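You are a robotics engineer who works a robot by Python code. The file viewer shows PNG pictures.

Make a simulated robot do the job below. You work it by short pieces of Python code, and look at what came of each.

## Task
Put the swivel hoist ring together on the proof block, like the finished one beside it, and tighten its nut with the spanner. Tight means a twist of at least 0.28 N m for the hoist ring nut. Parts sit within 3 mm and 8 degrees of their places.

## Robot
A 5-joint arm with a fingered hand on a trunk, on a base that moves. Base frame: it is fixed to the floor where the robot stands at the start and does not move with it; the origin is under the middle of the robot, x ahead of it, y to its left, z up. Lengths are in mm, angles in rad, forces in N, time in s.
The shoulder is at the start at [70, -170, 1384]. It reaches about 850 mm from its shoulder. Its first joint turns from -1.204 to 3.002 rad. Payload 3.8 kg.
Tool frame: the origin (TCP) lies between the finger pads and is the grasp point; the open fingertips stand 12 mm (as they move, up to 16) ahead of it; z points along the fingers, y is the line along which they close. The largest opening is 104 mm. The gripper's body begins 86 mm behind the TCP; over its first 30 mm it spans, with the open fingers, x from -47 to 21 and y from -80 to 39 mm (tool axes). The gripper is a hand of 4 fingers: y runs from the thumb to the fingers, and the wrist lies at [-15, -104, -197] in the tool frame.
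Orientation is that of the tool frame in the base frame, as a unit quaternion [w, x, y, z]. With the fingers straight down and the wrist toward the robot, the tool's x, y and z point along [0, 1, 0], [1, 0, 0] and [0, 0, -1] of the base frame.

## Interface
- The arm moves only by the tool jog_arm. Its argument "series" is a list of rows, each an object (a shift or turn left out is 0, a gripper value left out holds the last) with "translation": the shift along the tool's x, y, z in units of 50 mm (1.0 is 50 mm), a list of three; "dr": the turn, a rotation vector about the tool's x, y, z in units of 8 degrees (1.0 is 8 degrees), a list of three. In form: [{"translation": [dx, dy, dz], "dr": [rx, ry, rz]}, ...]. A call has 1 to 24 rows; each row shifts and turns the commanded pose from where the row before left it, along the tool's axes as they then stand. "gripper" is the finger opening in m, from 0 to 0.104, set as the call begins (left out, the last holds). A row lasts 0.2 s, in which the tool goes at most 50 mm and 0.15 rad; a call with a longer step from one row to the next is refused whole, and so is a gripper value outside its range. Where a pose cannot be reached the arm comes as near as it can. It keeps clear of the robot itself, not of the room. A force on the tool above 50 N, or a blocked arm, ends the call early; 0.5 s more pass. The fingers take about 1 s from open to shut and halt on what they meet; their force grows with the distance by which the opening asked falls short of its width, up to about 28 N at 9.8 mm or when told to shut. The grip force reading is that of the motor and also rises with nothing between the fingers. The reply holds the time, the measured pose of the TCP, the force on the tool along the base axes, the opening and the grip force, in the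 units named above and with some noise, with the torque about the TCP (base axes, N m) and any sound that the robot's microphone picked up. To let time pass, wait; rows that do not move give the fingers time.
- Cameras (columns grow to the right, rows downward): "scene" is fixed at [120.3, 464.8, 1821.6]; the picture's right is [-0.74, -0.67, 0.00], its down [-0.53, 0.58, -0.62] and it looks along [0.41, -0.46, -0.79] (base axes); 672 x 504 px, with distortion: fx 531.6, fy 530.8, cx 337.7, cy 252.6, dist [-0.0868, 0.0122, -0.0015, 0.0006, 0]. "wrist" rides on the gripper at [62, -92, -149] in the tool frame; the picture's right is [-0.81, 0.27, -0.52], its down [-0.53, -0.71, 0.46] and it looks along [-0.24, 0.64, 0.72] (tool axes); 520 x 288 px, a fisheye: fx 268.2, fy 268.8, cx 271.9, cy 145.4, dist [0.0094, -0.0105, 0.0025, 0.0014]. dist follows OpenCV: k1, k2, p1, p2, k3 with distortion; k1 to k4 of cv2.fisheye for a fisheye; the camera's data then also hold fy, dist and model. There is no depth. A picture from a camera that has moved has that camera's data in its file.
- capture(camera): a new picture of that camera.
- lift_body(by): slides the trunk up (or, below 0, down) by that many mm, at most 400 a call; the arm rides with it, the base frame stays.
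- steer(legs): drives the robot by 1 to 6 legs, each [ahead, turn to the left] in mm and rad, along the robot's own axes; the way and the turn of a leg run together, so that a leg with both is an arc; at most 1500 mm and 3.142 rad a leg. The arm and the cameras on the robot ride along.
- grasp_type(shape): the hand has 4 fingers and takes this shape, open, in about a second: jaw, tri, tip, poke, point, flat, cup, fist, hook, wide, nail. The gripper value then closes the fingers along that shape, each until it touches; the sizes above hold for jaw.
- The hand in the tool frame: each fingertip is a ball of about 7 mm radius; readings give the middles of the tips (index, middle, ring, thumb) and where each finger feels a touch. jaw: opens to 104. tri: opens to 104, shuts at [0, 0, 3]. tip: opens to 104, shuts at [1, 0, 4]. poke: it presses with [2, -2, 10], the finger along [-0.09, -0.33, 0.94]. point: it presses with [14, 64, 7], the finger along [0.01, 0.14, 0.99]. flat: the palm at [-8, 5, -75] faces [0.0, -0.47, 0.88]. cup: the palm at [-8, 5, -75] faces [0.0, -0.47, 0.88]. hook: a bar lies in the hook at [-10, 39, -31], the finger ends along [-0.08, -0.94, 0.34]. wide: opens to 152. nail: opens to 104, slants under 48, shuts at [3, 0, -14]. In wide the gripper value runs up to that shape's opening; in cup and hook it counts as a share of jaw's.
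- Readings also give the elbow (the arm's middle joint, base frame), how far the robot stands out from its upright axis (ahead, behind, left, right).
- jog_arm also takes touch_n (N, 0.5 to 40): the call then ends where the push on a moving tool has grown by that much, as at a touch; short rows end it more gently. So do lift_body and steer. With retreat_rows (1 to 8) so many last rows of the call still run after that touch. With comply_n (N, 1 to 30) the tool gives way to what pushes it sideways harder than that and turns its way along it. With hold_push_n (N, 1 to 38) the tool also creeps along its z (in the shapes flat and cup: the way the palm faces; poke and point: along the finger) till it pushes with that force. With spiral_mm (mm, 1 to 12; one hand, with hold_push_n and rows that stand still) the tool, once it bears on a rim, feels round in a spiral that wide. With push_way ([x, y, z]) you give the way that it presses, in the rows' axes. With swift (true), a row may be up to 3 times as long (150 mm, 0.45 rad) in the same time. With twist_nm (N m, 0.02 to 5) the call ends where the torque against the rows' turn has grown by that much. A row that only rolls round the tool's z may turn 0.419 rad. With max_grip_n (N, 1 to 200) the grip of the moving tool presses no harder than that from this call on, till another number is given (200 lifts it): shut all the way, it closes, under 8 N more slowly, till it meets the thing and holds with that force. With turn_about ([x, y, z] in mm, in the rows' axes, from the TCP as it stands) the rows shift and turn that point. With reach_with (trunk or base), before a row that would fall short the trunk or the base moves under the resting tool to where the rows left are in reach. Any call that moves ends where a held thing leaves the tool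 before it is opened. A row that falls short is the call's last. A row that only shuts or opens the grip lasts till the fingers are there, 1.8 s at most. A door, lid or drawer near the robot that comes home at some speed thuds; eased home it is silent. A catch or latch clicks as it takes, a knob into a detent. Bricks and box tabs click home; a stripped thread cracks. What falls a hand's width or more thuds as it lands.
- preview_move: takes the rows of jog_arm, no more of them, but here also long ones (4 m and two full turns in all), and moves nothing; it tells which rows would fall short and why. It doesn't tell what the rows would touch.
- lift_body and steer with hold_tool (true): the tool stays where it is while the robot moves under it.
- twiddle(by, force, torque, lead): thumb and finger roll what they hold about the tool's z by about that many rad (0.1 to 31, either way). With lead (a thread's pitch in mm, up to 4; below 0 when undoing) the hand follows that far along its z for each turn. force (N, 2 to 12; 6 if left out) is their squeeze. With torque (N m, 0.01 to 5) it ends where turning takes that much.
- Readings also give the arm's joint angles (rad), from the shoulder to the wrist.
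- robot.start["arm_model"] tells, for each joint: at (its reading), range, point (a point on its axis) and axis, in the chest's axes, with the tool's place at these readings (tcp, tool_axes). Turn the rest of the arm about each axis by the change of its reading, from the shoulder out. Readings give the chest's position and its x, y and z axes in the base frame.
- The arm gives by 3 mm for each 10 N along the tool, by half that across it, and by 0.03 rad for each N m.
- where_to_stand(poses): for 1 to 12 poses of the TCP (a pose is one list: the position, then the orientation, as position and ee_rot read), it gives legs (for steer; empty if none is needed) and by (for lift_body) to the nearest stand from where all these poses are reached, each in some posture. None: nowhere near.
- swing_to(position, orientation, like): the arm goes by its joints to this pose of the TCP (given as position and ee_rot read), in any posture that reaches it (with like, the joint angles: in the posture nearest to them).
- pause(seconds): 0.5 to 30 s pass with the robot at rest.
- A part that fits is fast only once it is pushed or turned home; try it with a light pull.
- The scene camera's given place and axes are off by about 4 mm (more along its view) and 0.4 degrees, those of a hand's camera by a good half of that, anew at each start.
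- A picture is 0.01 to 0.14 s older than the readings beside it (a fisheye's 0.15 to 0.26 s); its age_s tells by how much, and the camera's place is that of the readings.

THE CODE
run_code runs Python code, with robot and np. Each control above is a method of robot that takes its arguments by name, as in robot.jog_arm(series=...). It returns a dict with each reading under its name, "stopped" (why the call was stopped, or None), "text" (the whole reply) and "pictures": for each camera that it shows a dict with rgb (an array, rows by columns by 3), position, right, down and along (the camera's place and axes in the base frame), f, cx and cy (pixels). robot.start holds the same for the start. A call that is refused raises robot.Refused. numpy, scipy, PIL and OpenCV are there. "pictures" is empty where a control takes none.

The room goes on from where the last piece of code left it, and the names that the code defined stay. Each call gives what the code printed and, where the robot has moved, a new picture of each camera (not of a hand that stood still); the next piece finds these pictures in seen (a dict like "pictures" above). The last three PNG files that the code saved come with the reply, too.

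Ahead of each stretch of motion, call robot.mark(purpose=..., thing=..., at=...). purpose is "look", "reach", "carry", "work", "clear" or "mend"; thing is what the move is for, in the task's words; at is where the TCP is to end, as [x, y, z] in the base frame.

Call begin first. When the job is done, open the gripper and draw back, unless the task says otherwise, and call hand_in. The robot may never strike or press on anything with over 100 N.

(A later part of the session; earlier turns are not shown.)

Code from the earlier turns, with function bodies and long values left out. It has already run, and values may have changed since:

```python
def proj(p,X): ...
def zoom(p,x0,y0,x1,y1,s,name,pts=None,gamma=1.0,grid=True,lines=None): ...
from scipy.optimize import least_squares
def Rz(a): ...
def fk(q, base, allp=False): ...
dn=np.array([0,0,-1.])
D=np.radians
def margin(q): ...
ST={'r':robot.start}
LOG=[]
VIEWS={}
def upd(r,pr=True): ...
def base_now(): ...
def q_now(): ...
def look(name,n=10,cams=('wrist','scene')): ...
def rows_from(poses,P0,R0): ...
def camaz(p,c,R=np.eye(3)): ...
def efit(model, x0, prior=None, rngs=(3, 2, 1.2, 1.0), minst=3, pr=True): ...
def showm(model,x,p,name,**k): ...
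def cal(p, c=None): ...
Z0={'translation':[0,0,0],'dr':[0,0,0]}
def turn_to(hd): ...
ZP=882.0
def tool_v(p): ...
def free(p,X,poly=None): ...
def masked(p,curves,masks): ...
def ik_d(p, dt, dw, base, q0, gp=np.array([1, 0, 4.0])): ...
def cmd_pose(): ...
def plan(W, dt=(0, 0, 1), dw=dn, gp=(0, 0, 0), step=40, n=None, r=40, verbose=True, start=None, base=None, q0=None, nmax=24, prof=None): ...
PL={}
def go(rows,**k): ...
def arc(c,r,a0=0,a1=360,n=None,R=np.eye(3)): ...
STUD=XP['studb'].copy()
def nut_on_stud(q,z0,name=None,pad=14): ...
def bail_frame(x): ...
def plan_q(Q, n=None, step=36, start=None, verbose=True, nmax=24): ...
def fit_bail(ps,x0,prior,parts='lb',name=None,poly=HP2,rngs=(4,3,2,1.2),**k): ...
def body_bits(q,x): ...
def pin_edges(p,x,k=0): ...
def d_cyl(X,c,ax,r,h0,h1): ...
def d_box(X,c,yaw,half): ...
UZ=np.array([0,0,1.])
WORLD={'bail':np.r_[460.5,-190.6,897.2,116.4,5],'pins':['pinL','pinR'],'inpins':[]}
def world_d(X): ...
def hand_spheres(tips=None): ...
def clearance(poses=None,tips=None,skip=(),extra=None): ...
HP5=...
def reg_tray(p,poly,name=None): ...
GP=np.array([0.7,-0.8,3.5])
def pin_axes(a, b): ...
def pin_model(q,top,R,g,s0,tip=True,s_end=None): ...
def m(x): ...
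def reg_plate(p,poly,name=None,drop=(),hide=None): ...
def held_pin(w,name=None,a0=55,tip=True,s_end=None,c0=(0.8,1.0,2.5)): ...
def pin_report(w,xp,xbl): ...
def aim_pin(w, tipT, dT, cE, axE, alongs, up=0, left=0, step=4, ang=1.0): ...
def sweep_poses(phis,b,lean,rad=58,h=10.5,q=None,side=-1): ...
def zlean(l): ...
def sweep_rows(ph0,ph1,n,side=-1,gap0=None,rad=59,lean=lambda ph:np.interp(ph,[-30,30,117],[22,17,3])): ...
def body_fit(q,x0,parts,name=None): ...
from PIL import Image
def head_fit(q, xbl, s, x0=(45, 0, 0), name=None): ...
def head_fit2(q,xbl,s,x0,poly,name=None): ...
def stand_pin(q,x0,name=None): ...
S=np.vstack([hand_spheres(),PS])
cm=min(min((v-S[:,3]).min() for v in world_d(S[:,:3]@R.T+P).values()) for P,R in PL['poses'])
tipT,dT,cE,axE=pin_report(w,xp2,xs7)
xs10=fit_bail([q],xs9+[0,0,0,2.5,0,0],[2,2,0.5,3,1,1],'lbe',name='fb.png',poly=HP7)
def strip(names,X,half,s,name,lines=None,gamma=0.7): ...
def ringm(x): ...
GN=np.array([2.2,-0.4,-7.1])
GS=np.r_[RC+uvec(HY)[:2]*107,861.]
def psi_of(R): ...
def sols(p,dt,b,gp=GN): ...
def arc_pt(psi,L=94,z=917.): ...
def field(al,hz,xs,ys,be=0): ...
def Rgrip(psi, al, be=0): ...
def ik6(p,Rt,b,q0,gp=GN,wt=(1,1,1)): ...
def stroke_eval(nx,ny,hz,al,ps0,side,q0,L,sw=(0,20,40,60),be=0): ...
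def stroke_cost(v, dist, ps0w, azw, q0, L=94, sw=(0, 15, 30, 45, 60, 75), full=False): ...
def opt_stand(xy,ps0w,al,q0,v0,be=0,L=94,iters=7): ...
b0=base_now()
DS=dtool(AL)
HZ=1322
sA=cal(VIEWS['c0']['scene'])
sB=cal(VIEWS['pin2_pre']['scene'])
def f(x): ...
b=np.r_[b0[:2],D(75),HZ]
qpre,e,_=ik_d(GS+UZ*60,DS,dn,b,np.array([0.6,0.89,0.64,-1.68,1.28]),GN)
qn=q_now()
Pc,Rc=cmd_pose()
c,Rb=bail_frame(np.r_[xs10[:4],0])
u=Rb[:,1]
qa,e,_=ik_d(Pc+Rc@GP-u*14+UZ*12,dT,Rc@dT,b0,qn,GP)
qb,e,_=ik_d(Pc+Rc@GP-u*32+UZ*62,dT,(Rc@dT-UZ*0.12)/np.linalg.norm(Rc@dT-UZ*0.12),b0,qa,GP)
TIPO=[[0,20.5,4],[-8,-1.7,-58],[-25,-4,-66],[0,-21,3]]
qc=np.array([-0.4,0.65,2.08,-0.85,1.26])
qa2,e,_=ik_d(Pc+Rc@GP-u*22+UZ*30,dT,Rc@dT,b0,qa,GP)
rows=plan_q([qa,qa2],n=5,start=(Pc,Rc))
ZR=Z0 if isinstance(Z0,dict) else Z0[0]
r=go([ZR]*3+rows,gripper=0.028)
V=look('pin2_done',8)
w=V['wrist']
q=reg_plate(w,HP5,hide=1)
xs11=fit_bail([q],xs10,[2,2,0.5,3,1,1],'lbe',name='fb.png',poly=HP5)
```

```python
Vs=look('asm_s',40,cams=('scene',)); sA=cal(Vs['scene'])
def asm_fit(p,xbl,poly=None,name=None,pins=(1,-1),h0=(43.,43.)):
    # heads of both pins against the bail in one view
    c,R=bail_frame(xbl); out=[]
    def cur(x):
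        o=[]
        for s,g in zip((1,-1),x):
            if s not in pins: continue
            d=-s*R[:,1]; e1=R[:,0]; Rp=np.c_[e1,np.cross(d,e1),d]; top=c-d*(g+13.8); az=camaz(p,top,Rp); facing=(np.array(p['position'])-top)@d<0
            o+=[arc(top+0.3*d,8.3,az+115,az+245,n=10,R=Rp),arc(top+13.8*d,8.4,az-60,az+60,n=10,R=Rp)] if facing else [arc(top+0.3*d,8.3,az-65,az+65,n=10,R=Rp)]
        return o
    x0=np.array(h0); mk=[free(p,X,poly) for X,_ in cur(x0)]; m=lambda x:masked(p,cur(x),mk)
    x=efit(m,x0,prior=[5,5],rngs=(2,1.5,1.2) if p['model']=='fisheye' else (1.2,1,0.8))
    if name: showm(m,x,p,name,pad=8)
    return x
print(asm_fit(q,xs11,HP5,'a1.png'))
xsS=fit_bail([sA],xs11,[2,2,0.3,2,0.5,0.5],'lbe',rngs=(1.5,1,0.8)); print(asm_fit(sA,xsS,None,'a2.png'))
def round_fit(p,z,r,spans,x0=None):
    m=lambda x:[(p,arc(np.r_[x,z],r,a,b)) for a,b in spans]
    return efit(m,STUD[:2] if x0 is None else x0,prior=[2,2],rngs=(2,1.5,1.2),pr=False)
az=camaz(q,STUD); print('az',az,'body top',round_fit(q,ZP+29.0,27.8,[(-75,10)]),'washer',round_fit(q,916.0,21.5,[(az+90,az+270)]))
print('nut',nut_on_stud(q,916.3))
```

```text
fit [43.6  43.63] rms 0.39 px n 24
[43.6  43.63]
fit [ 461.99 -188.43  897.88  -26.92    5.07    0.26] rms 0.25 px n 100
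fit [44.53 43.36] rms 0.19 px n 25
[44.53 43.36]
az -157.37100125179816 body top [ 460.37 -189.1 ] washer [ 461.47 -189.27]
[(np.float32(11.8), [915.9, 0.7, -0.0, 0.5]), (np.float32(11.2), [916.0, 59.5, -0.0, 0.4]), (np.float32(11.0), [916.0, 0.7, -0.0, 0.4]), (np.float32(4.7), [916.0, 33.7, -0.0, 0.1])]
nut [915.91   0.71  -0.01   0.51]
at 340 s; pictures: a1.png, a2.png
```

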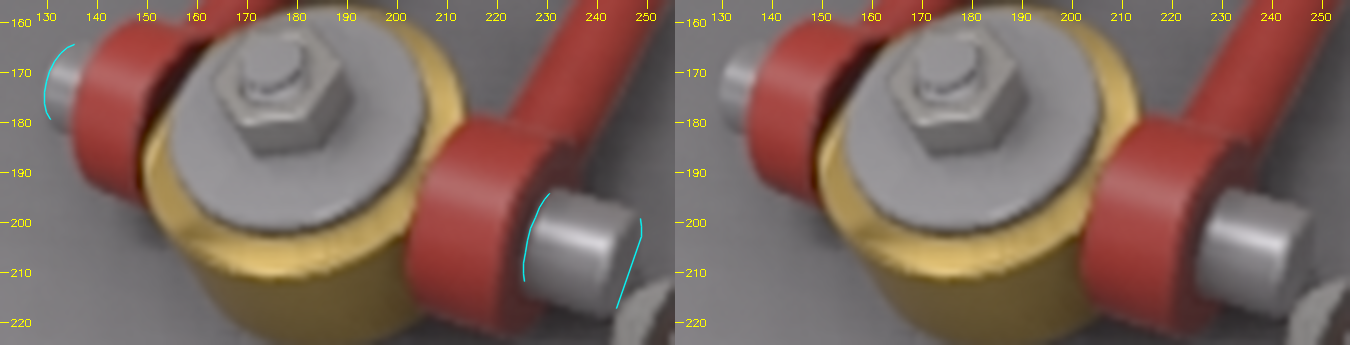

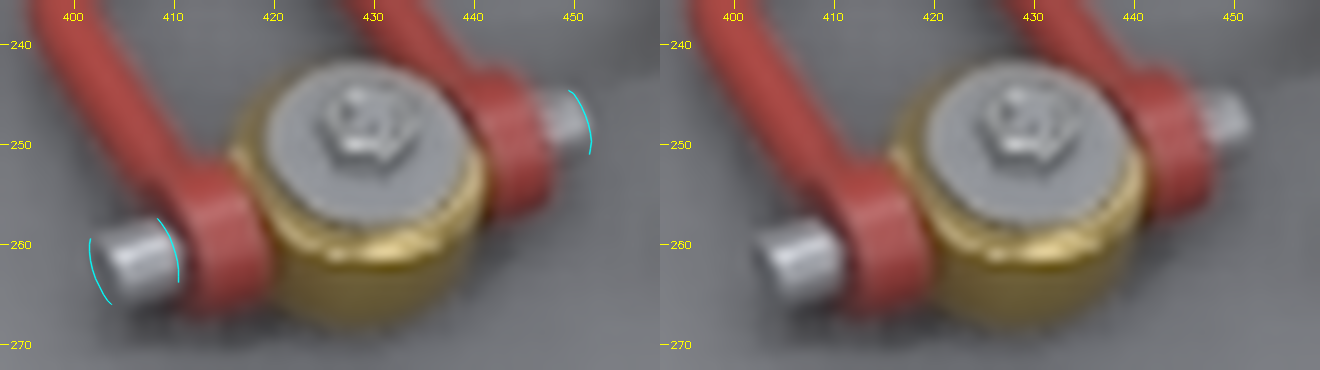

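```python
WORLD['bail']=np.r_[xs11[:2],897.8,xs11[3],5.]
c,Rb=bail_frame(np.r_[xs11[:2],898.0,-26.4,0]); u=Rb[:,1]; e1=Rb[:,0]; b0=base_now()
Cs=np.r_[STUD[:2],898.0]+e1*((c[:2]-STUD[:2])@e1[:2])
TH=np.array(ST['r']['fingertips'][3]); Pc,Rc=cmd_pose(); Pv,Rv=tool_v(w); off=(Pc+Rc@TH)-(Pv+Rv@TH); print(off,Cs)
for dz in ([0,0,-1],[-0.15,0.03,-1],[-0.36,0.06,-0.93],[0,0.15,-1],[-0.15,0.15,-1]):
    dz=np.array(dz,float); dz/=np.linalg.norm(dz)
    qq,e,sv=ik_d(Cs+u*74,UZ,dz,b0,np.array([-0.12,0.05,1.76,-1.38,0.18]),TH); P,R=fk(qq,b0); print(dz,qq,e,'u in tool',R.T@u)
    clearance([(P,R),(P-u*10,R)],skip=('head1',))
```

```text
[ 0.78 -1.08 -0.55] [ 461.45 -190.32  898.  ]
[ 0.  0. -1.] [-0.33  0.13  1.85 -0.88  0.2 ] 1.1368683772161603e-13 u in tool [0.92 0.4  0.  ]
  clear ['9plate0', '5eyes11']
[-0.15  0.03 -0.99] [-0.24  0.13  1.82 -1.1   0.28] 1.1368683772161603e-13 u in tool [ 0.95  0.31 -0.04]
  clear ['2plate0', '2plate0']
[-0.36  0.06 -0.93] [-0.11  0.12  1.72 -1.37  0.34] 6.821210263296962e-13 u in tool [ 0.98  0.19 -0.11]
  clear ['-7plate0', '-7plate0']
[ 0.    0.15 -0.99] [-0.33  0.16  1.84 -0.91  0.51] 1.4210854715202004e-13 u in tool [0.98 0.17 0.13]
  clear ['7plate0', '6eyes11']
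[-0.15  0.15 -0.98] [-0.24  0.15  1.82 -1.13  0.52] 1.1368683772161603e-13 u in tool [0.99 0.11 0.07]
  clear ['1plate0', '1plate0']
at 340 s; pictures: scene, wrist
```

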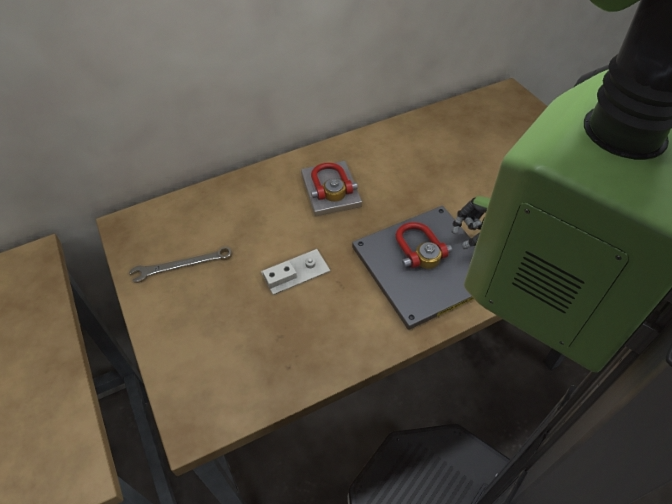

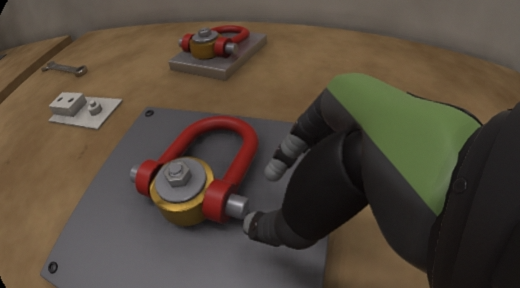

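```python
dz=np.array([0,0.12,-1.]); dz/=np.linalg.norm(dz)
q3,e,_=ik_d(Cs+u*75,UZ,dz,b0,np.array([-0.33,0.16,1.84,-0.91,0.51]),TH)
q2,e,_=ik_d(Cs+u*68+UZ*32,UZ,dz,b0,q3,TH)
qn=q_now(); zm=Rc[:,2]*0.55+dz*0.45; zm/=np.linalg.norm(zm)
q1,e,_=ik_d(Cs-u*12+UZ*62,UZ,zm,b0,(qn+q2)/2,TH); print(q1,e,q2,q3)
rows=plan_q([q1,q2,q3],step=32,start=(Pc,Rc)); clearance()
S=hand_spheres(); cm=min(min((v-S[:,3]).min() for v in world_d(S[:,:3]@R.T+P).values()) for P,R in PL['poses']); assert cm>5
robot.mark(purpose='mend',thing='first shoulder pin',at=[float(x) for x in PL['poses'][-1][0]-u*10])
r=go(rows)
upd(robot.pause(seconds=0.5),pr=False)
V=look('p1c',8); w=V['wrist']
q=reg_plate(w,HP5,hide=1); Pv,Rv=tool_v(w); TH=np.array(ST['r']['fingertips'][3]); print('thumb',Rb.T@(Pv+Rv@TH-Cs))
Image.fromarray(w['rgb']).resize((1560,864),Image.BICUBIC).save('w.png')
```

```text
[-0.47  0.43  2.11 -1.37  1.65] 3.9738512199137874 [-0.35  0.19  1.97 -1.01  0.5 ] [-0.33  0.15  1.85 -0.9   0.45]
rows 24 max step 30.4 mm 0.112 rad margin 0.37
  path [[429, -259, 929], [432, -259, 928], [437, -260, 926], [442, -261, 926], [447, -262, 925], [452, -262, 926], [455, -262, 929], [455, -260, 934], [454, -255, 941], [453, -243, 949], [465, -215, 957], [473, -197, 956], [477, -187, 954], [480, -179, 952], [482, -172, 950], [485, -166, 947], [489, -160, 945], [493, -155, 942], [498, -149, 939], [505, -144, 936], [514, -136, 932], [516, -132, 917], [516, -131, 907], [516, -129, 900]]
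  clear ['25head-110', '22head-110', '18head-110', '15head-110', '13head-110', '13head-110', '15eyes10', '17eyes10', '21eyes10', '26nut10', '24nut10', '20nut0', '18nut0', '18nut0', '20body0', '21body0', '23body0', '21eyes10', '18eyes10', '17eyes10', '18head110', '9head110', '7head111', '4head111']
Traceback (most recent call last):
  File "code145", line 7, in <module>
    S=hand_spheres(); cm=min(min((v-S[:,3]).min() for v in world_d(S[:,:3]@R.T+P).values()) for P,R in PL['poses']); assert cm>5
                                                                                                                            ^^^^
AssertionError
at 340 s; pictures: none, as the robot has not moved
```

```python
IX=np.array(ST['r']['fingertips'][0]); dz=dn
q3,e,_=ik_d(Cs+u*75,UZ,dz,b0,np.array([-0.33,0.13,1.85,-0.88,0.2]),IX)
q2,e,_=ik_d(Cs+u*70+UZ*34,UZ,dz,b0,q3,IX)
for bump in (0.08,0.12,0.16):
    q1=(qn+q2)/2; q1[2]+=bump; q0_=qn*0.8+q2*0.2; q0_[2]+=bump*0.75
    rows=plan_q([q0_,q1,q2,q3],step=36,start=(Pc,Rc)); clearance()
P,R=PL['poses'][-1]; print(R.T@u); clearance([(P-u*k,R) for k in (6,8,10)])
```

```text
rows 11 max step 25.0 mm 0.111 rad margin 0.37
  path [[431, -251, 931], [440, -236, 936], [453, -215, 941], [466, -196, 945], [472, -181, 944], [472, -170, 939], [468, -158, 934], [466, -142, 933], [475, -124, 929], [475, -123, 911], [475, -123, 902]]
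  clear ['23head-10', '17eyes10', '13body10', '3nut10', '4nut10', '10nut10', '10body10', '9eyes0', '17head10', '8head10', '8head10']
rows 12 max step 29.8 mm 0.108 rad margin 0.37
  path [[431, -252, 932], [439, -238, 938], [451, -218, 948], [467, -195, 957], [478, -178, 962], [479, -170, 955], [475, -163, 946], [470, -154, 938], [467, -139, 934], [475, -124, 927], [475, -123, 910], [475, -123, 902]]
  clear ['24head-10', '20eyes10', '19nut10', '15nut10', '20nut10', '17nut10', '17nut10', '15body10', '12eyes0', '15head10', '8head10', '8head10']
rows 13 max step 31.7 mm 0.108 rad margin 0.36
  path [[430, -253, 932], [438, -240, 939], [449, -222, 950], [464, -198, 964], [480, -176, 978], [486, -166, 976], [483, -163, 963], [478, -159, 951], [471, -151, 941], [467, -136, 935], [475, -124, 926], [475, -123, 910], [475, -123, 902]]
  clear ['24head-10', '22eyes10', '24body10', '22nut10', '36nut10', '38nut10', '28nut10', '23nut10', '18eyes0', '14eyes0', '14head10', '8head10', '8head10']
[0.91 0.42 0.  ]
  clear ['2head10', '0head10', '-2head10']
at 340 s; pictures: none, as the robot has not moved
```

```python
bump=0.13; q1=(qn+q2)/2; q1[2]+=bump; q0_=qn*0.8+q2*0.2; q0_[2]+=bump*0.75
rows=plan_q([q0_,q1,q2,q3],step=33,start=(Pc,Rc)); clearance()
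robot.mark(purpose='mend',thing='first shoulder pin',at=[float(x) for x in PL['poses'][-1][0]-u*10])
r=go(rows)
upd(robot.pause(seconds=0.5),pr=False)
V=look('p1c',8); w=V['wrist']
HP10=np.array([[238,210],[262,205],[280,200],[285,185],[262,178],[264,160],[300,105],[325,75],[350,65],[520,100],[520,288],[420,288],[385,245],[365,205],[330,232],[295,252],[245,242]],np.float32)
q=reg_plate(w,HP10,hide=1); Pv,Rv=tool_v(w); IX=np.array(ST['r']['fingertips'][0]); print('index',Rb.T@(Pv+Rv@IX-Cs))
Image.fromarray(w['rgb']).resize((1560,864),Image.BICUBIC).save('w.png')
```

```text
rows 13 max step 29.2 mm 0.102 rad margin 0.37
  path [[430, -253, 932], [437, -241, 937], [448, -223, 946], [463, -200, 957], [476, -181, 966], [481, -171, 963], [479, -166, 954], [474, -160, 945], [469, -150, 937], [468, -134, 934], [475, -124, 924], [475, -123, 909], [475, -123, 902]]
  clear ['24head-10', '21eyes10', '21body10', '16nut10', '23nut10', '23nut10', '19nut10', '17body10', '14eyes0', '15eyes0', '13head10', '8head10', '8head10']
t 343.5 P [ 472.3 -122.5  902.8] yaw -1.5 z [-0.  0. -1.] F [-0.5  0.1  0.8] T [ 0.02  0.   -0.02] w 28.1 gf 0.1 stop None
   q [-0.45  0.13  1.94 -0.85  0.19] chest [ 125.7   50.6 1470.4] hd 4.2 tips [[0.2, 20.3, 4.0], [-9.1, -4.9, -47.0], [-25.1, -6.9, -55.8], [0.8, -22.0, 3.2]]
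   >> joints allow a turn about the tool's z of: [0.0, 0.0]
fit [ 0.52 -0.32 -1.05  0.72  0.24 -0.2 ] rms 0.20 px n 64
index [-1.82 75.27  1.41]
at 344 s; pictures: scene, wrist, w.png
```

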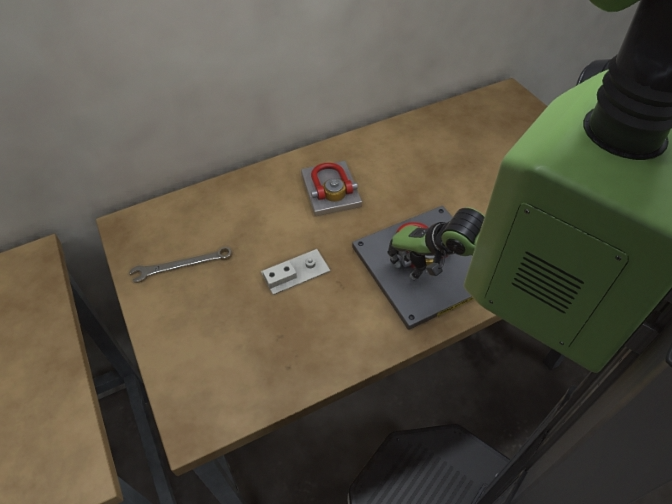

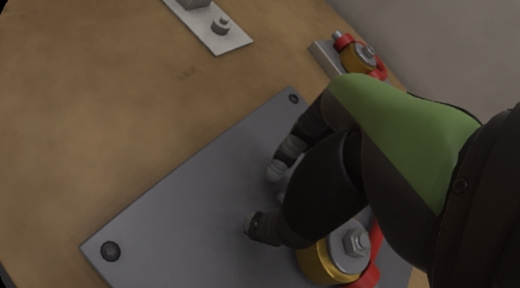

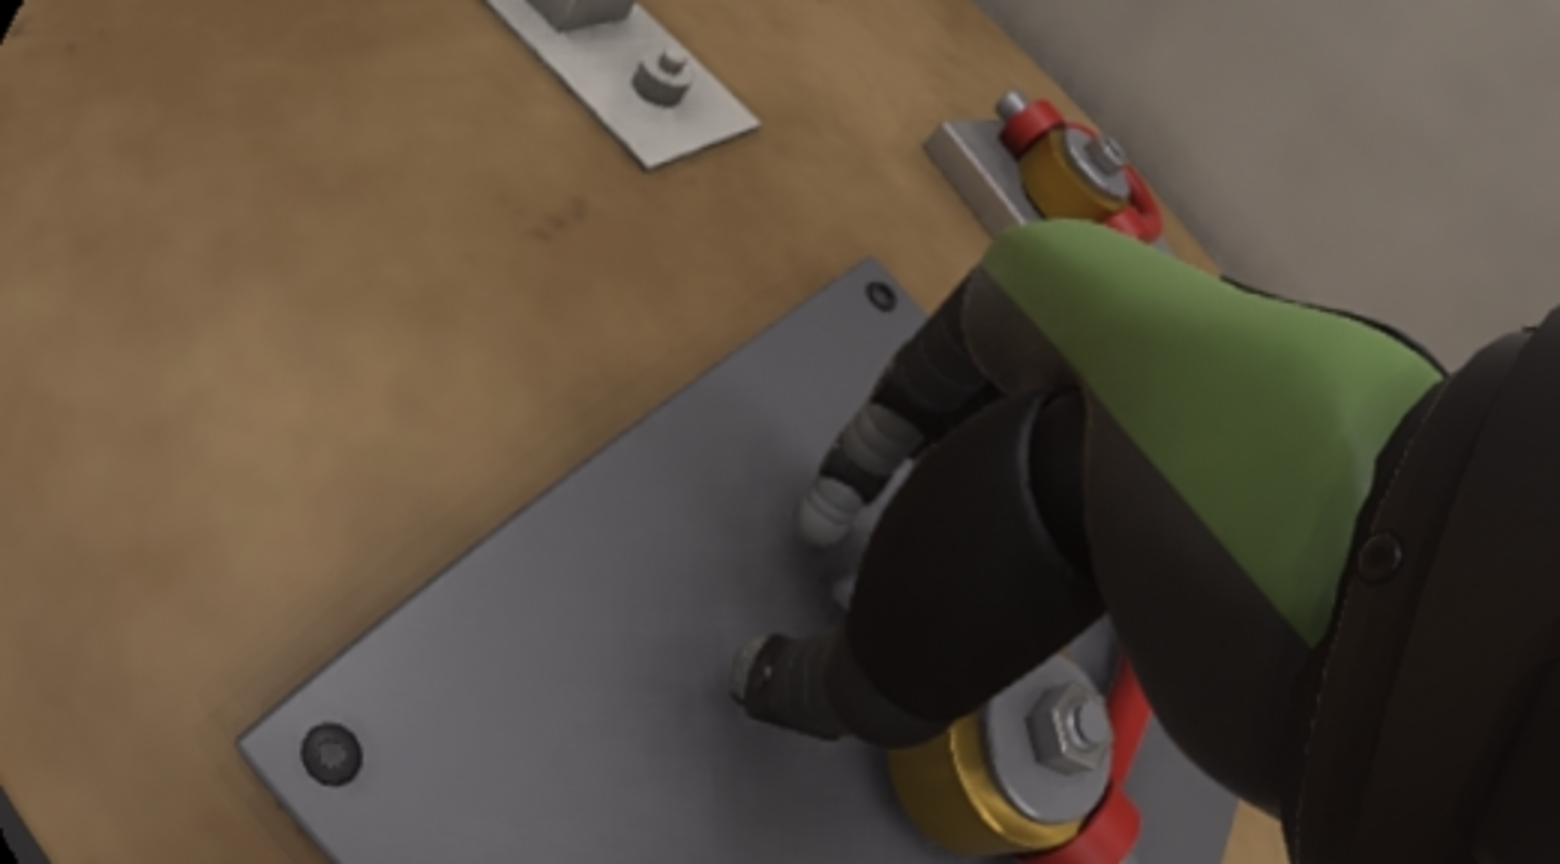

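```python
Pc,Rc=cmd_pose(); off=(Pc+Rc@IX)-(Pv+Rv@IX); print(off)
rows=plan([Cs+off+u*70+UZ*0.4,Cs+off+u*63.4+UZ*0.4],dt=UZ,dw=dn,gp=IX,n=8,r=2,start=(Pc,Rc))
r=go(rows,touch_n=5)
upd(robot.pause(seconds=0.5),pr=False); print(ST['r']['mean force'])
V=look('p1d',12); w=V['wrist']; sA=cal(V['scene'])
q=reg_plate(w,HP10,hide=1); Pv,Rv=tool_v(w); IX=np.array(ST['r']['fingertips'][0]); print('index',Rb.T@(Pv+Rv@IX-Cs))
xs12=fit_bail([q],xs11-np.r_[u[:2]*1.5,0,0,0,0],[2,2,0.2,1.5,0.3,0.3],'lbe',name='fb.png',poly=HP10); print('bail',Rb.T@(xs12[:3]-Cs))
zoom(w,240,150,400,288,8,'z.png',gamma=0.6)
```

```text
[ 1.36 -0.88 -1.61]
rows 8 max step 1.9 mm 0.004 rad ik err 0.00 end q [-0.46  0.16  1.93 -0.83  0.24] margin 0.53 yaw -2.6
t 346.1 P [ 470.2 -133.6  901.1] yaw -2.4 z [-0. -0. -1.] F [ 0.2  1.  -0.1] T [ 0.01 -0.02  0.02] w 28.0 gf 0.1 stop None
   q [-0.47  0.16  1.94 -0.83  0.23] chest [ 125.7   50.8 1470.4] hd 4.2 tips [[0.2, 20.3, 4.0], [-9.1, -4.9, -47.0], [-25.1, -6.9, -55.8], [0.6, -22.5, 3.5]]
   >> touch: [[-4.9, 18.7, 3.6], -, -, -]
   >> joints allow a turn about the tool's z of: [0.0, 0.0]
[0.59, 1.24, 0.5]
fit [ 0.73 -1.11 -0.7   0.94  0.2   0.17] rms 0.28 px n 67
index [ 0.82 63.88  0.44]
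fit [ 463.17 -190.2   897.9   -26.24    5.17    0.26] rms 0.53 px n 35
bail [ 1.48  0.87 -0.1 ]
at 347 s; pictures: scene, wrist, fb.png, z.png
```

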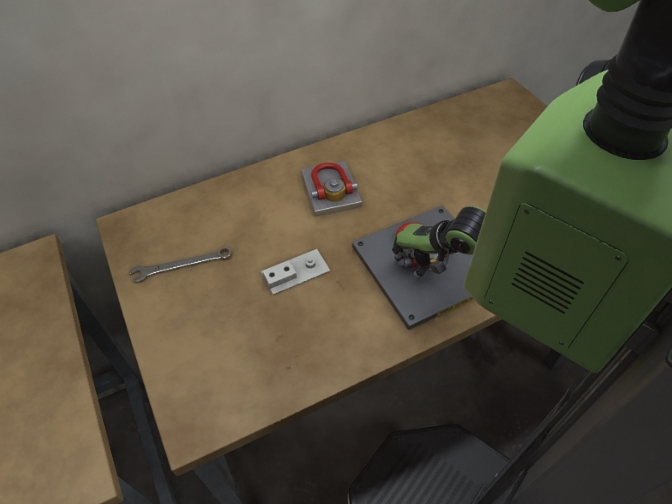

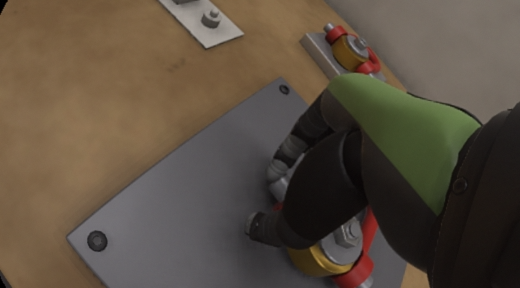

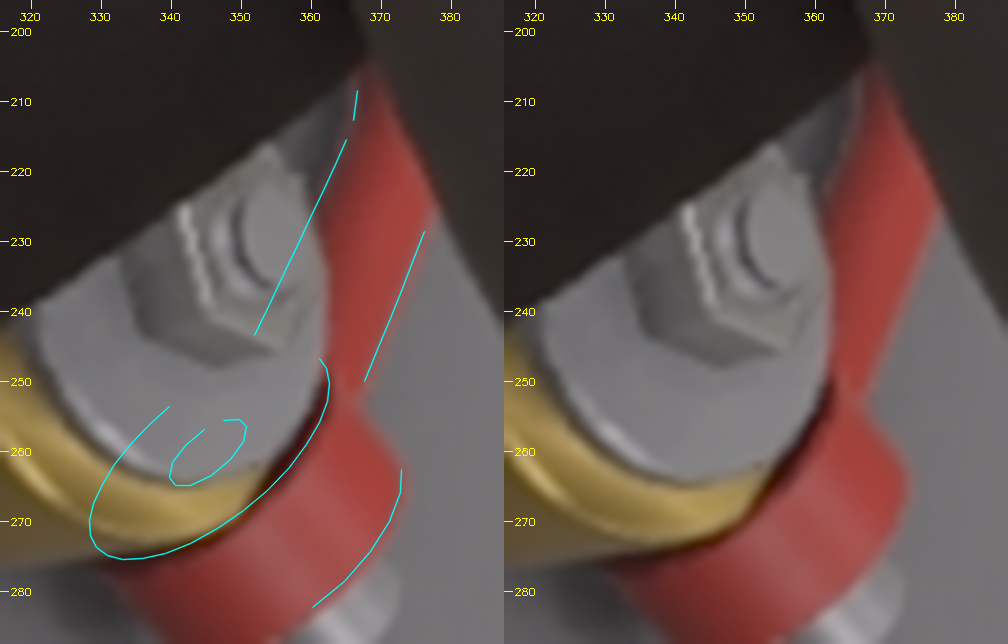

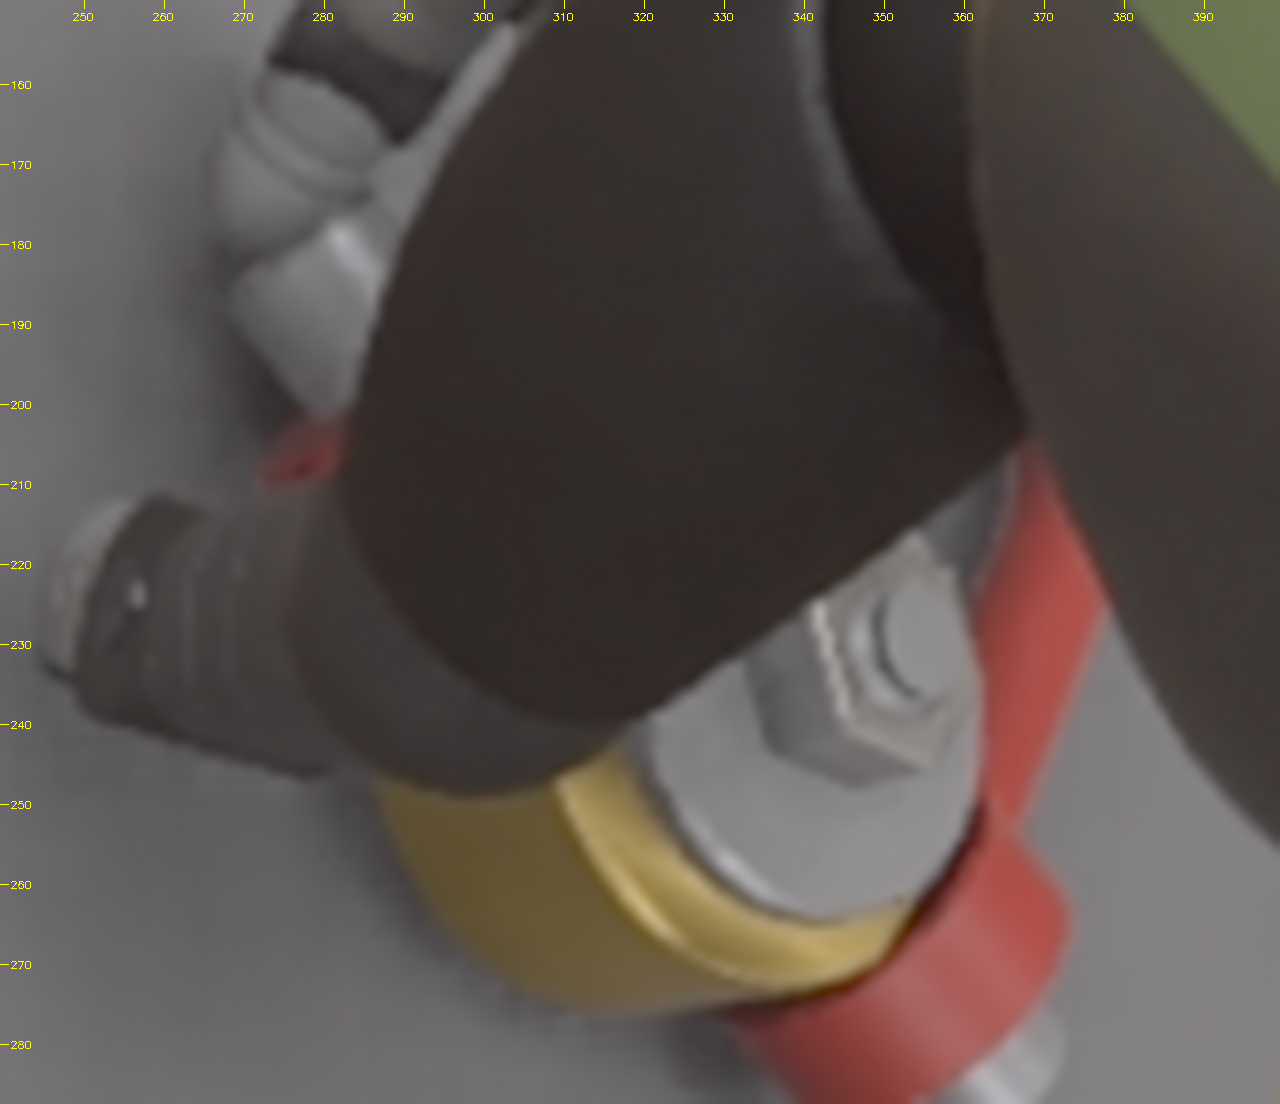

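```python
Pc,Rc=cmd_pose(); qn=q_now()
T0=Pc+Rc@IX
qx,e,_=ik_d(T0-u*0.8,UZ,dn,b0,qn,IX); Px,Rx=fk(qx,b0)
qa,e,_=ik_d(T0+u*8+UZ*8,UZ,dn,b0,qn,IX); qb,e,_=ik_d(T0+u*8+UZ*55+np.array([12,0,0]),UZ,dn,b0,qa,IX)
qc=np.array([-0.22,0.42,2.12,-1.45,0.62]); P,R=fk(qc,b0); print(P,np.linalg.norm(P[:2]-b0[:2]),R@DS)
rows=rows_from([(Px,Rx)],Pc,Rc)+[ZR]+plan_q([qa,qb,qc],step=34,start=(Px,Rx)); clearance()
print(robot.preview_move(series=rows)['text'][:60])
```

```text
[ 532.19 -224.05 1010.24] 490.46884908464295 [ 0.03  0.25 -0.97]
rows 9 max step 29.3 mm 0.094 rad margin 0.39
  path [[473, -128, 906], [480, -125, 923], [487, -124, 952], [484, -138, 957], [492, -161, 966], [504, -184, 980], [519, -205, 995], [528, -218, 1005], [532, -224, 1010]]
  clear ['3head10', '14head10', '36eyes10', '37eyes0', '36nut10', '45nut10', '62nut10', '77nut10', '84nut10']
every row is in reach
fingertips at the last pose, as now be
at 347 s; pictures: scene, wrist
```

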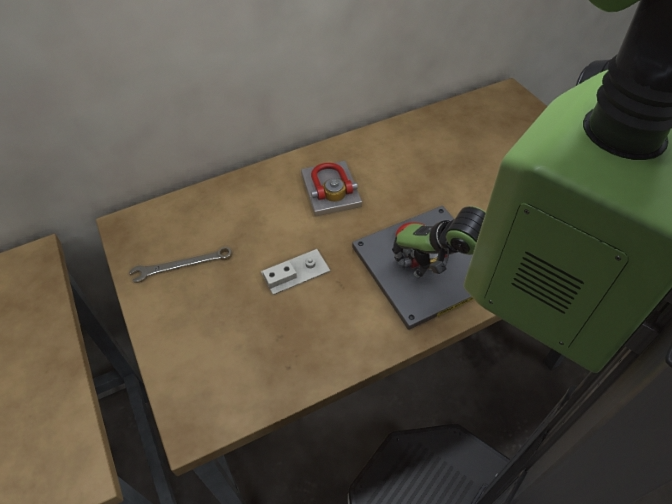

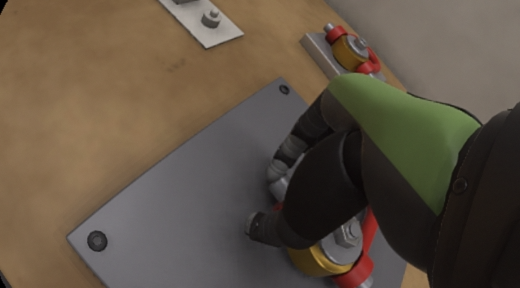

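```python
r=go(rows)
robot.mark(purpose='reach',thing='spanner',at=[877.,189.,855.])
r=turn_to(D(75.2))
V=look('sp_turn',20); sA=cal(V['scene']); w=V['wrist']
xsS=fit_bail([sA],xs11-np.r_[u[:2]*1.5,0,0,0,0],[2,2,0.3,2,0.5,0.5],'lbe',rngs=(1.5,1,0.8)); print(asm_fit(sA,xsS,None,'a2.png'),Rb.T@(xsS[:3]-np.r_[STUD[:2],898]))
Image.fromarray(w['rgb']).resize((1560,864),Image.BICUBIC).save('w.png')
```

```text
t 349.2 P [ 531.8 -222.5 1011.1] yaw -22.4 z [-0.1  -0.07 -0.99] F [-0.2 -0.5 -0.3] T [-0.01  0.01 -0.02] w 26.0 gf 0.2 stop None
   q [-0.22  0.42  2.13 -1.46  0.62] chest [ 125.8   50.6 1470.4] hd 4.2 tips [[0.7, 20.9, 5.2], [-8.7, -3.1, -46.8], [-25.1, -6.9, -55.8], [-0.1, -23.1, 2.9]]
   >> joints allow a turn about the tool's z of: [0.0, 0.0]
t 352.6 P [ 519.8  338.8 1011.2] yaw 47.8 z [ 0.03 -0.12 -0.99] F [-0.7  0.1  1.1] T [0.   0.01 0.02] w 26.0 gf 0.1 stop None
   q [-0.22  0.42  2.13 -1.45  0.62] chest [ 126.    50.6 1470.4] hd 74.3 tips [[0.7, 20.9, 5.2], [-8.7, -3.1, -46.8], [-25.1, -6.9, -55.8], [-0.1, -23.1, 2.9]]
fit [ 461.33 -190.11  897.89  -25.98    5.16    0.17] rms 0.27 px n 71
fit [43.86 42.65] rms 0.22 px n 24
[43.86 42.65] [ 0.49  0.13 -0.11]
at 353 s; pictures: scene, wrist, a2.png, w.png
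```

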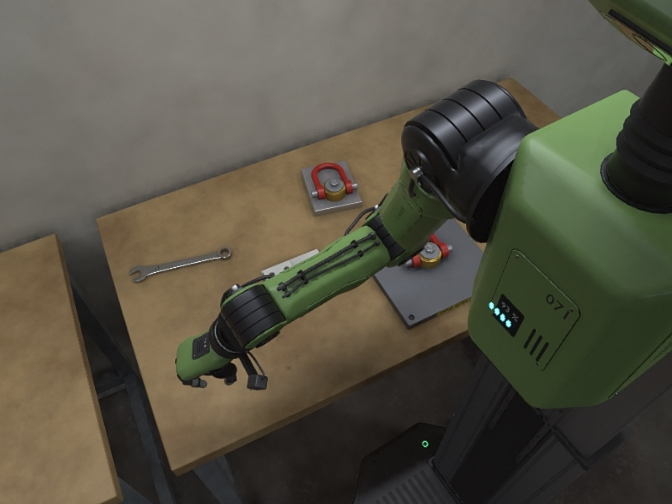

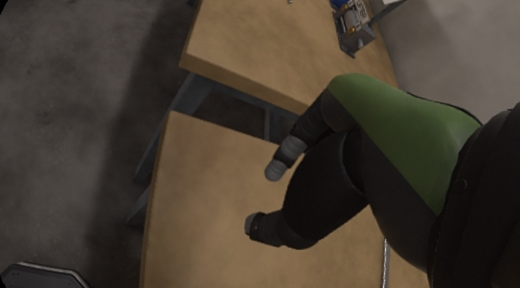

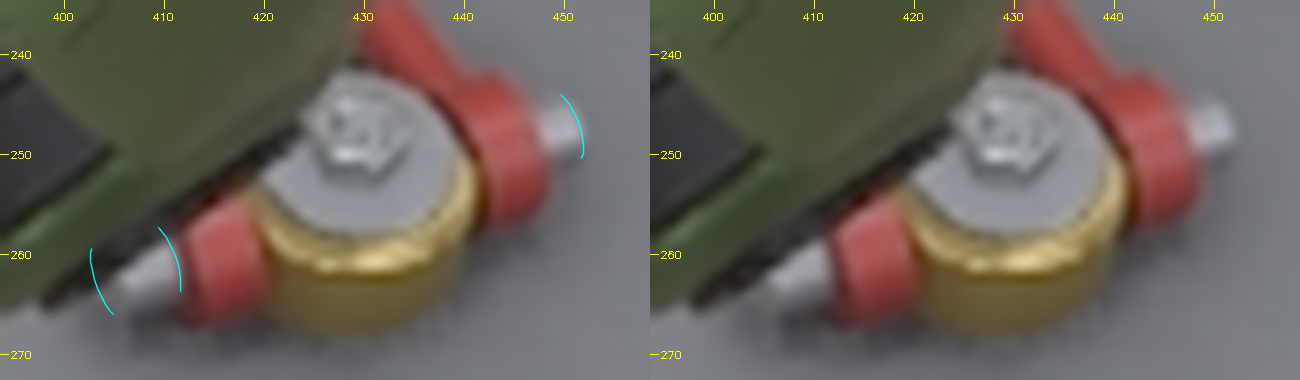

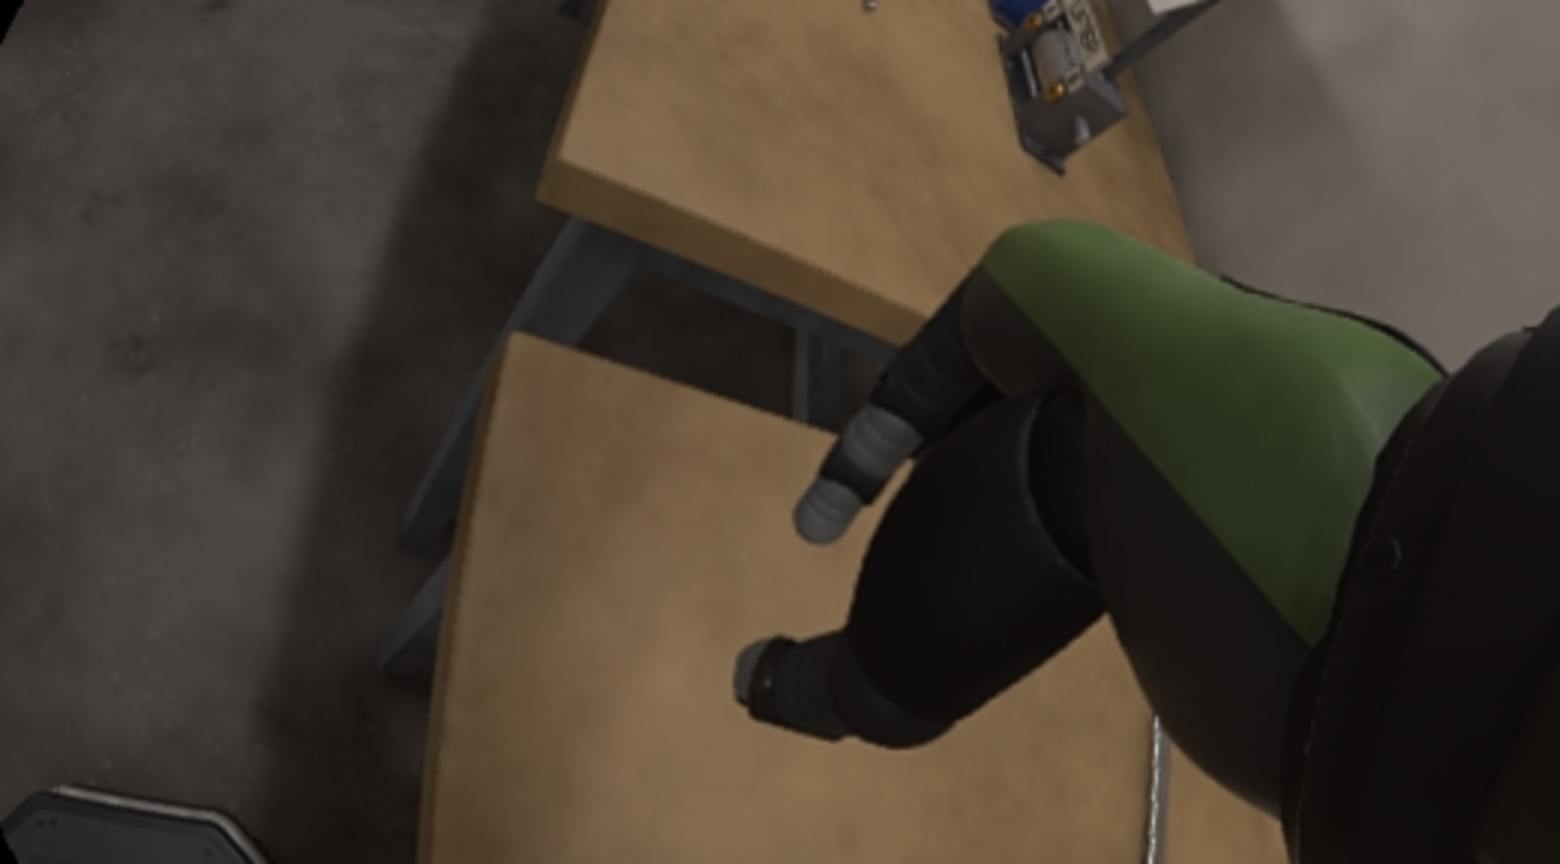

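```python
WORLD['bail']=np.r_[xsS[:2],897.8,xsS[3],5.]
b0=base_now(); print(b0)
for hz in (1305,1310,1315,1322):
    b=np.r_[b0[:3],hz]; qq,e,sv=ik_d(GS,DS,dn,b,np.array([0.48,0.83,0.61,-1.41,1.19]),GN); print(hz,qq,psi_of(fk(qq,b)[1]),sv)
HZ=1314; b=np.r_[b0[:3],HZ]
qg,e,sv=ik_d(GS,DS,dn,b,qq,GN)
qpre,e,sv=ik_d(GS+UZ*45,DS,dn,b,qg,GN); print(qpre,psi_of(fk(qpre,b)[1]),margin(qpre))
qn=q_now()
for bump in (0,0.1):
    qm=(qn+qpre)/2; qm[2]+=bump
    rows=plan_q([qm,qpre],step=45)
print(robot.preview_move(series=rows)['text'][:60])
for l in LOG:
    if l.get('shape')=='nail' and l['clock']<100: print(l['clock'],l['position'],l['grip_width'],l['gripper_force'],l['fingertips'][0],l['fingertips'][3],l['force'],l.get('touch'))
```

```text
[ 126.    50.6    1.3 1470.4]
1305 [ 0.5   0.83  0.65 -1.49  1.21] -32.945903964873175 67.28754635709618
1310 [ 0.49  0.83  0.65 -1.47  1.2 ] -31.764199448834518 67.14199819387653
1315 [ 0.48  0.82  0.65 -1.45  1.2 ] -30.539291585699797 66.9715590755713
1322 [ 0.47  0.82  0.65 -1.42  1.18] -28.75039087974778 66.69029248579311
[ 0.56  0.86  0.66 -1.63  1.25] -40.23299528328478 0.38064182431002425
rows 15 max step 42.4 mm 0.141 rad margin 0.38
  path [[530, 340, 1007], [547, 341, 1001], [574, 342, 993], [610, 341, 987], [652, 336, 984], [694, 328, 985], [733, 316, 990], [767, 301, 998], [798, 283, 1008], [824, 262, 1020], [846, 239, 1031], [860, 219, 1042], [868, 202, 1049], [873, 191, 1054], [875, 185, 1056]]
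rows 15 max step 43.0 mm 0.143 rad margin 0.38
  path [[530, 342, 1009], [549, 346, 1007], [576, 351, 1005], [613, 355, 1004], [656, 355, 1006], [699, 350, 1011], [739, 339, 1017], [775, 323, 1024], [806, 303, 1032], [832, 279, 1040], [852, 252, 1046], [865, 226, 1051], [871, 206, 1054], [874, 192, 1056], [875, 185, 1056]]
every row is in reach
fingertips at the last pose, as now be
55.6 [462.9, -190.2, 958.0] 96.8 0.0 [1.0, 58.3, 1.5] [0.2, -58.3, 1.4] [-0.4, 0.1, 0.8] None
59.4 [516.7, -85.4, 957.0] 92.2 0.1 [1.0, 58.3, 1.5] [0.2, -58.3, 1.4] [0.0, 1.2, 0.5] None
62.6 [694.1, 153.8, 896.3] 29.2 0.1 [2.1, 21.1, -13.6] [2.2, -22.7, -15.4] [0.3, -0.4, 0.1] None
63.1 [694.1, 153.6, 896.8] 29.2 0.0 [2.1, 21.1, -13.6] [2.2, -22.7, -15.4] [-0.2, 0.2, -0.4] None
64.2 [695.1, 154.2, 858.5] 29.2 0.0 [2.1, 21.1, -13.6] [2.2, -22.7, -15.4] [-0.8, 0.5, 0.7] None
65.9 [694.5, 153.6, 853.6] 28.8 0.2 [2.1, 21.1, -13.6] [2.2, -22.7, -15.4] [0.3, 0.3, 1.4] [[5.9, 18.2, -7.1], None, None, None]
67.4 [693.0, 153.5, 853.8] 14.4 5.7 [3.2, 13.9, -14.1] [3.0, -16.3, -14.9] [-0.3, -0.1, 2.8] [[2.2, 10.5, -11.1], None, None, [1.8, -10.6, -13.8]]
69.1 [692.0, 154.2, 885.0] 14.3 6.0 [3.2, 13.9, -14.1] [3.0, -16.3, -14.9] [-0.6, 0.9, -0.5] [[1.9, 8.5, -11.9], None, None, [2.7, -10.0, -12.7]]
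71.7 [526.9, -46.2, 945.5] 14.3 6.0 [3.2, 13.9, -14.1] [3.0, -16.3, -14.9] [-0.9, -0.6, -0.2] [[2.7, 8.6, -12.0], None, None, [2.0, -9.5, -12.8]]
73.4 [460.1, -191.2, 943.7] 14.3 5.7 [3.2, 13.9, -14.1] [3.0, -16.3, -14.9] [0.2, -0.2, -0.5] [[1.7, 9.4, -12.1], None, None, [2.5, -10.1, -13.0]]
74.3 [459.9, -192.3, 926.4] 14.4 5.9 [3.2, 13.9, -14.1] [3.0, -16.3, -14.9] [0.1, 0.9, -0.4] [[2.0, 9.4, -12.2], None, None, [2.4, -9.5, -13.2]]
74.8 [459.8, -192.4, 926.2] 14.4 6.2 [3.2, 13.9, -14.1] [3.0, -16.3, -14.9] [0.4, -0.7, -0.4] [[1.8, 9.6, -11.9], None, None, [2.2, -10.1, -12.9]]
76.8 [460.7, -192.2, 917.1] 14.9 6.7 [3.2, 13.9, -14.1] [3.0, -16.3, -14.9] [-0.1, 0.8, 1.3] [[0.7, 8.7, -10.5], None, None, [2.2, -9.9, -14.3]]
at 353 s; pictures: scene, wrist
```

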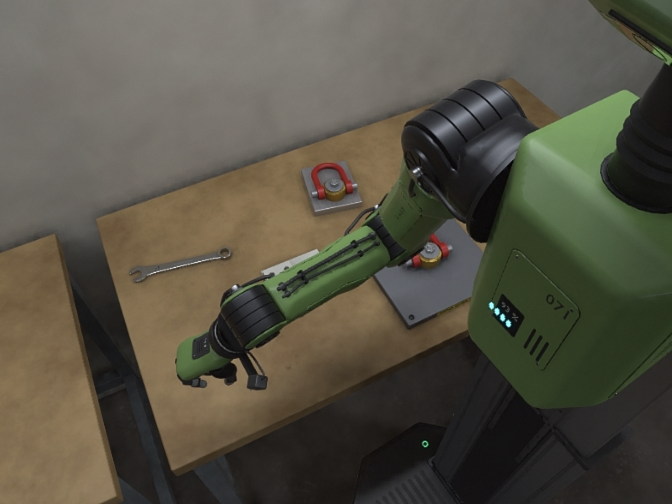

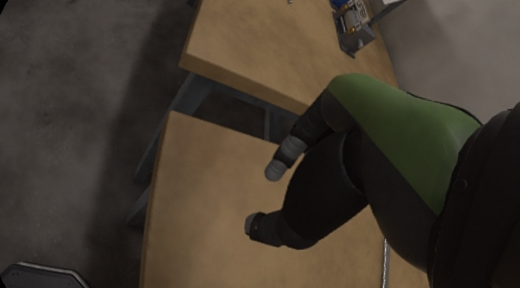

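```python
upd(robot.grasp_type(shape='nail'))
qn=q_now(); qm=(qn+qpre)/2; qm[2]+=0.07
rows=plan_q([qm,qpre],step=42)
r=go(rows,gripper=0.031)
r=upd(robot.lift_body(by=float(HZ-base_now()[3])))
upd(robot.pause(seconds=0.5),pr=False)
V=look('sp_pre',12); w=V['wrist']
Image.fromarray(w['rgb']).resize((1560,864),Image.BICUBIC).save('w.png')
```

```text
t 353.6 P [ 520.1  338.6 1011.3] yaw 47.6 z [ 0.03 -0.12 -0.99] F [0.5 0.1 0.4] T [ 0.02  0.02 -0.01] w 98.4 gf 0.0 stop None
   q [-0.22  0.42  2.13 -1.45  0.62] chest [ 125.9   50.8 1470.4] hd 74.3 tips [[-0.3, 58.8, 2.6], [-8.7, -3.1, -46.8], [-25.1, -6.9, -55.8], [-0.3, -58.0, 1.9]]
rows 16 max step 40.0 mm 0.134 rad margin 0.38
  path [[529, 341, 1009], [545, 344, 1005], [570, 348, 1002], [602, 350, 999], [642, 350, 999], [682, 346, 1001], [721, 337, 1006], [756, 324, 1013], [787, 308, 1020], [815, 288, 1028], [837, 266, 1036], [855, 241, 1044], [865, 219, 1049], [871, 202, 1053], [874, 191, 1055], [875, 184, 1056]]
t 357.1 P [ 875.6  183.2 1055.9] yaw -40.3 z [-0.23 -0.26 -0.94] F [ 0.1 -0.6 -0.4] T [0.   0.   0.01] w 31.5 gf 0.1 stop None
   q [ 0.57  0.87  0.66 -1.62  1.25] chest [ 126.2   50.7 1470.4] hd 74.3 tips [[2.2, 21.6, -14.3], [-9.2, -3.6, -46.4], [-24.6, -7.0, -54.6], [1.7, -23.9, -15.3]]
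   >> joints allow a turn about the tool's z of: [0.0, 0.0]
t 359.5 P [875.1 184.  901.2] yaw -40.3 z [-0.22 -0.26 -0.94] F [-0.2 -0.8 -0.4] T [ 0.04 -0.02  0.  ] w 31.5 gf 0.1 stop None
   q [ 0.56  0.87  0.66 -1.63  1.25] chest [ 126.5   49.6 1314.9] hd 74.3 tips [[2.2, 21.6, -14.3], [-9.2, -3.6, -46.4], [-24.6, -7.0, -54.6], [1.7, -23.9, -15.3]]
at 360 s; pictures: scene, wrist, w.png
```

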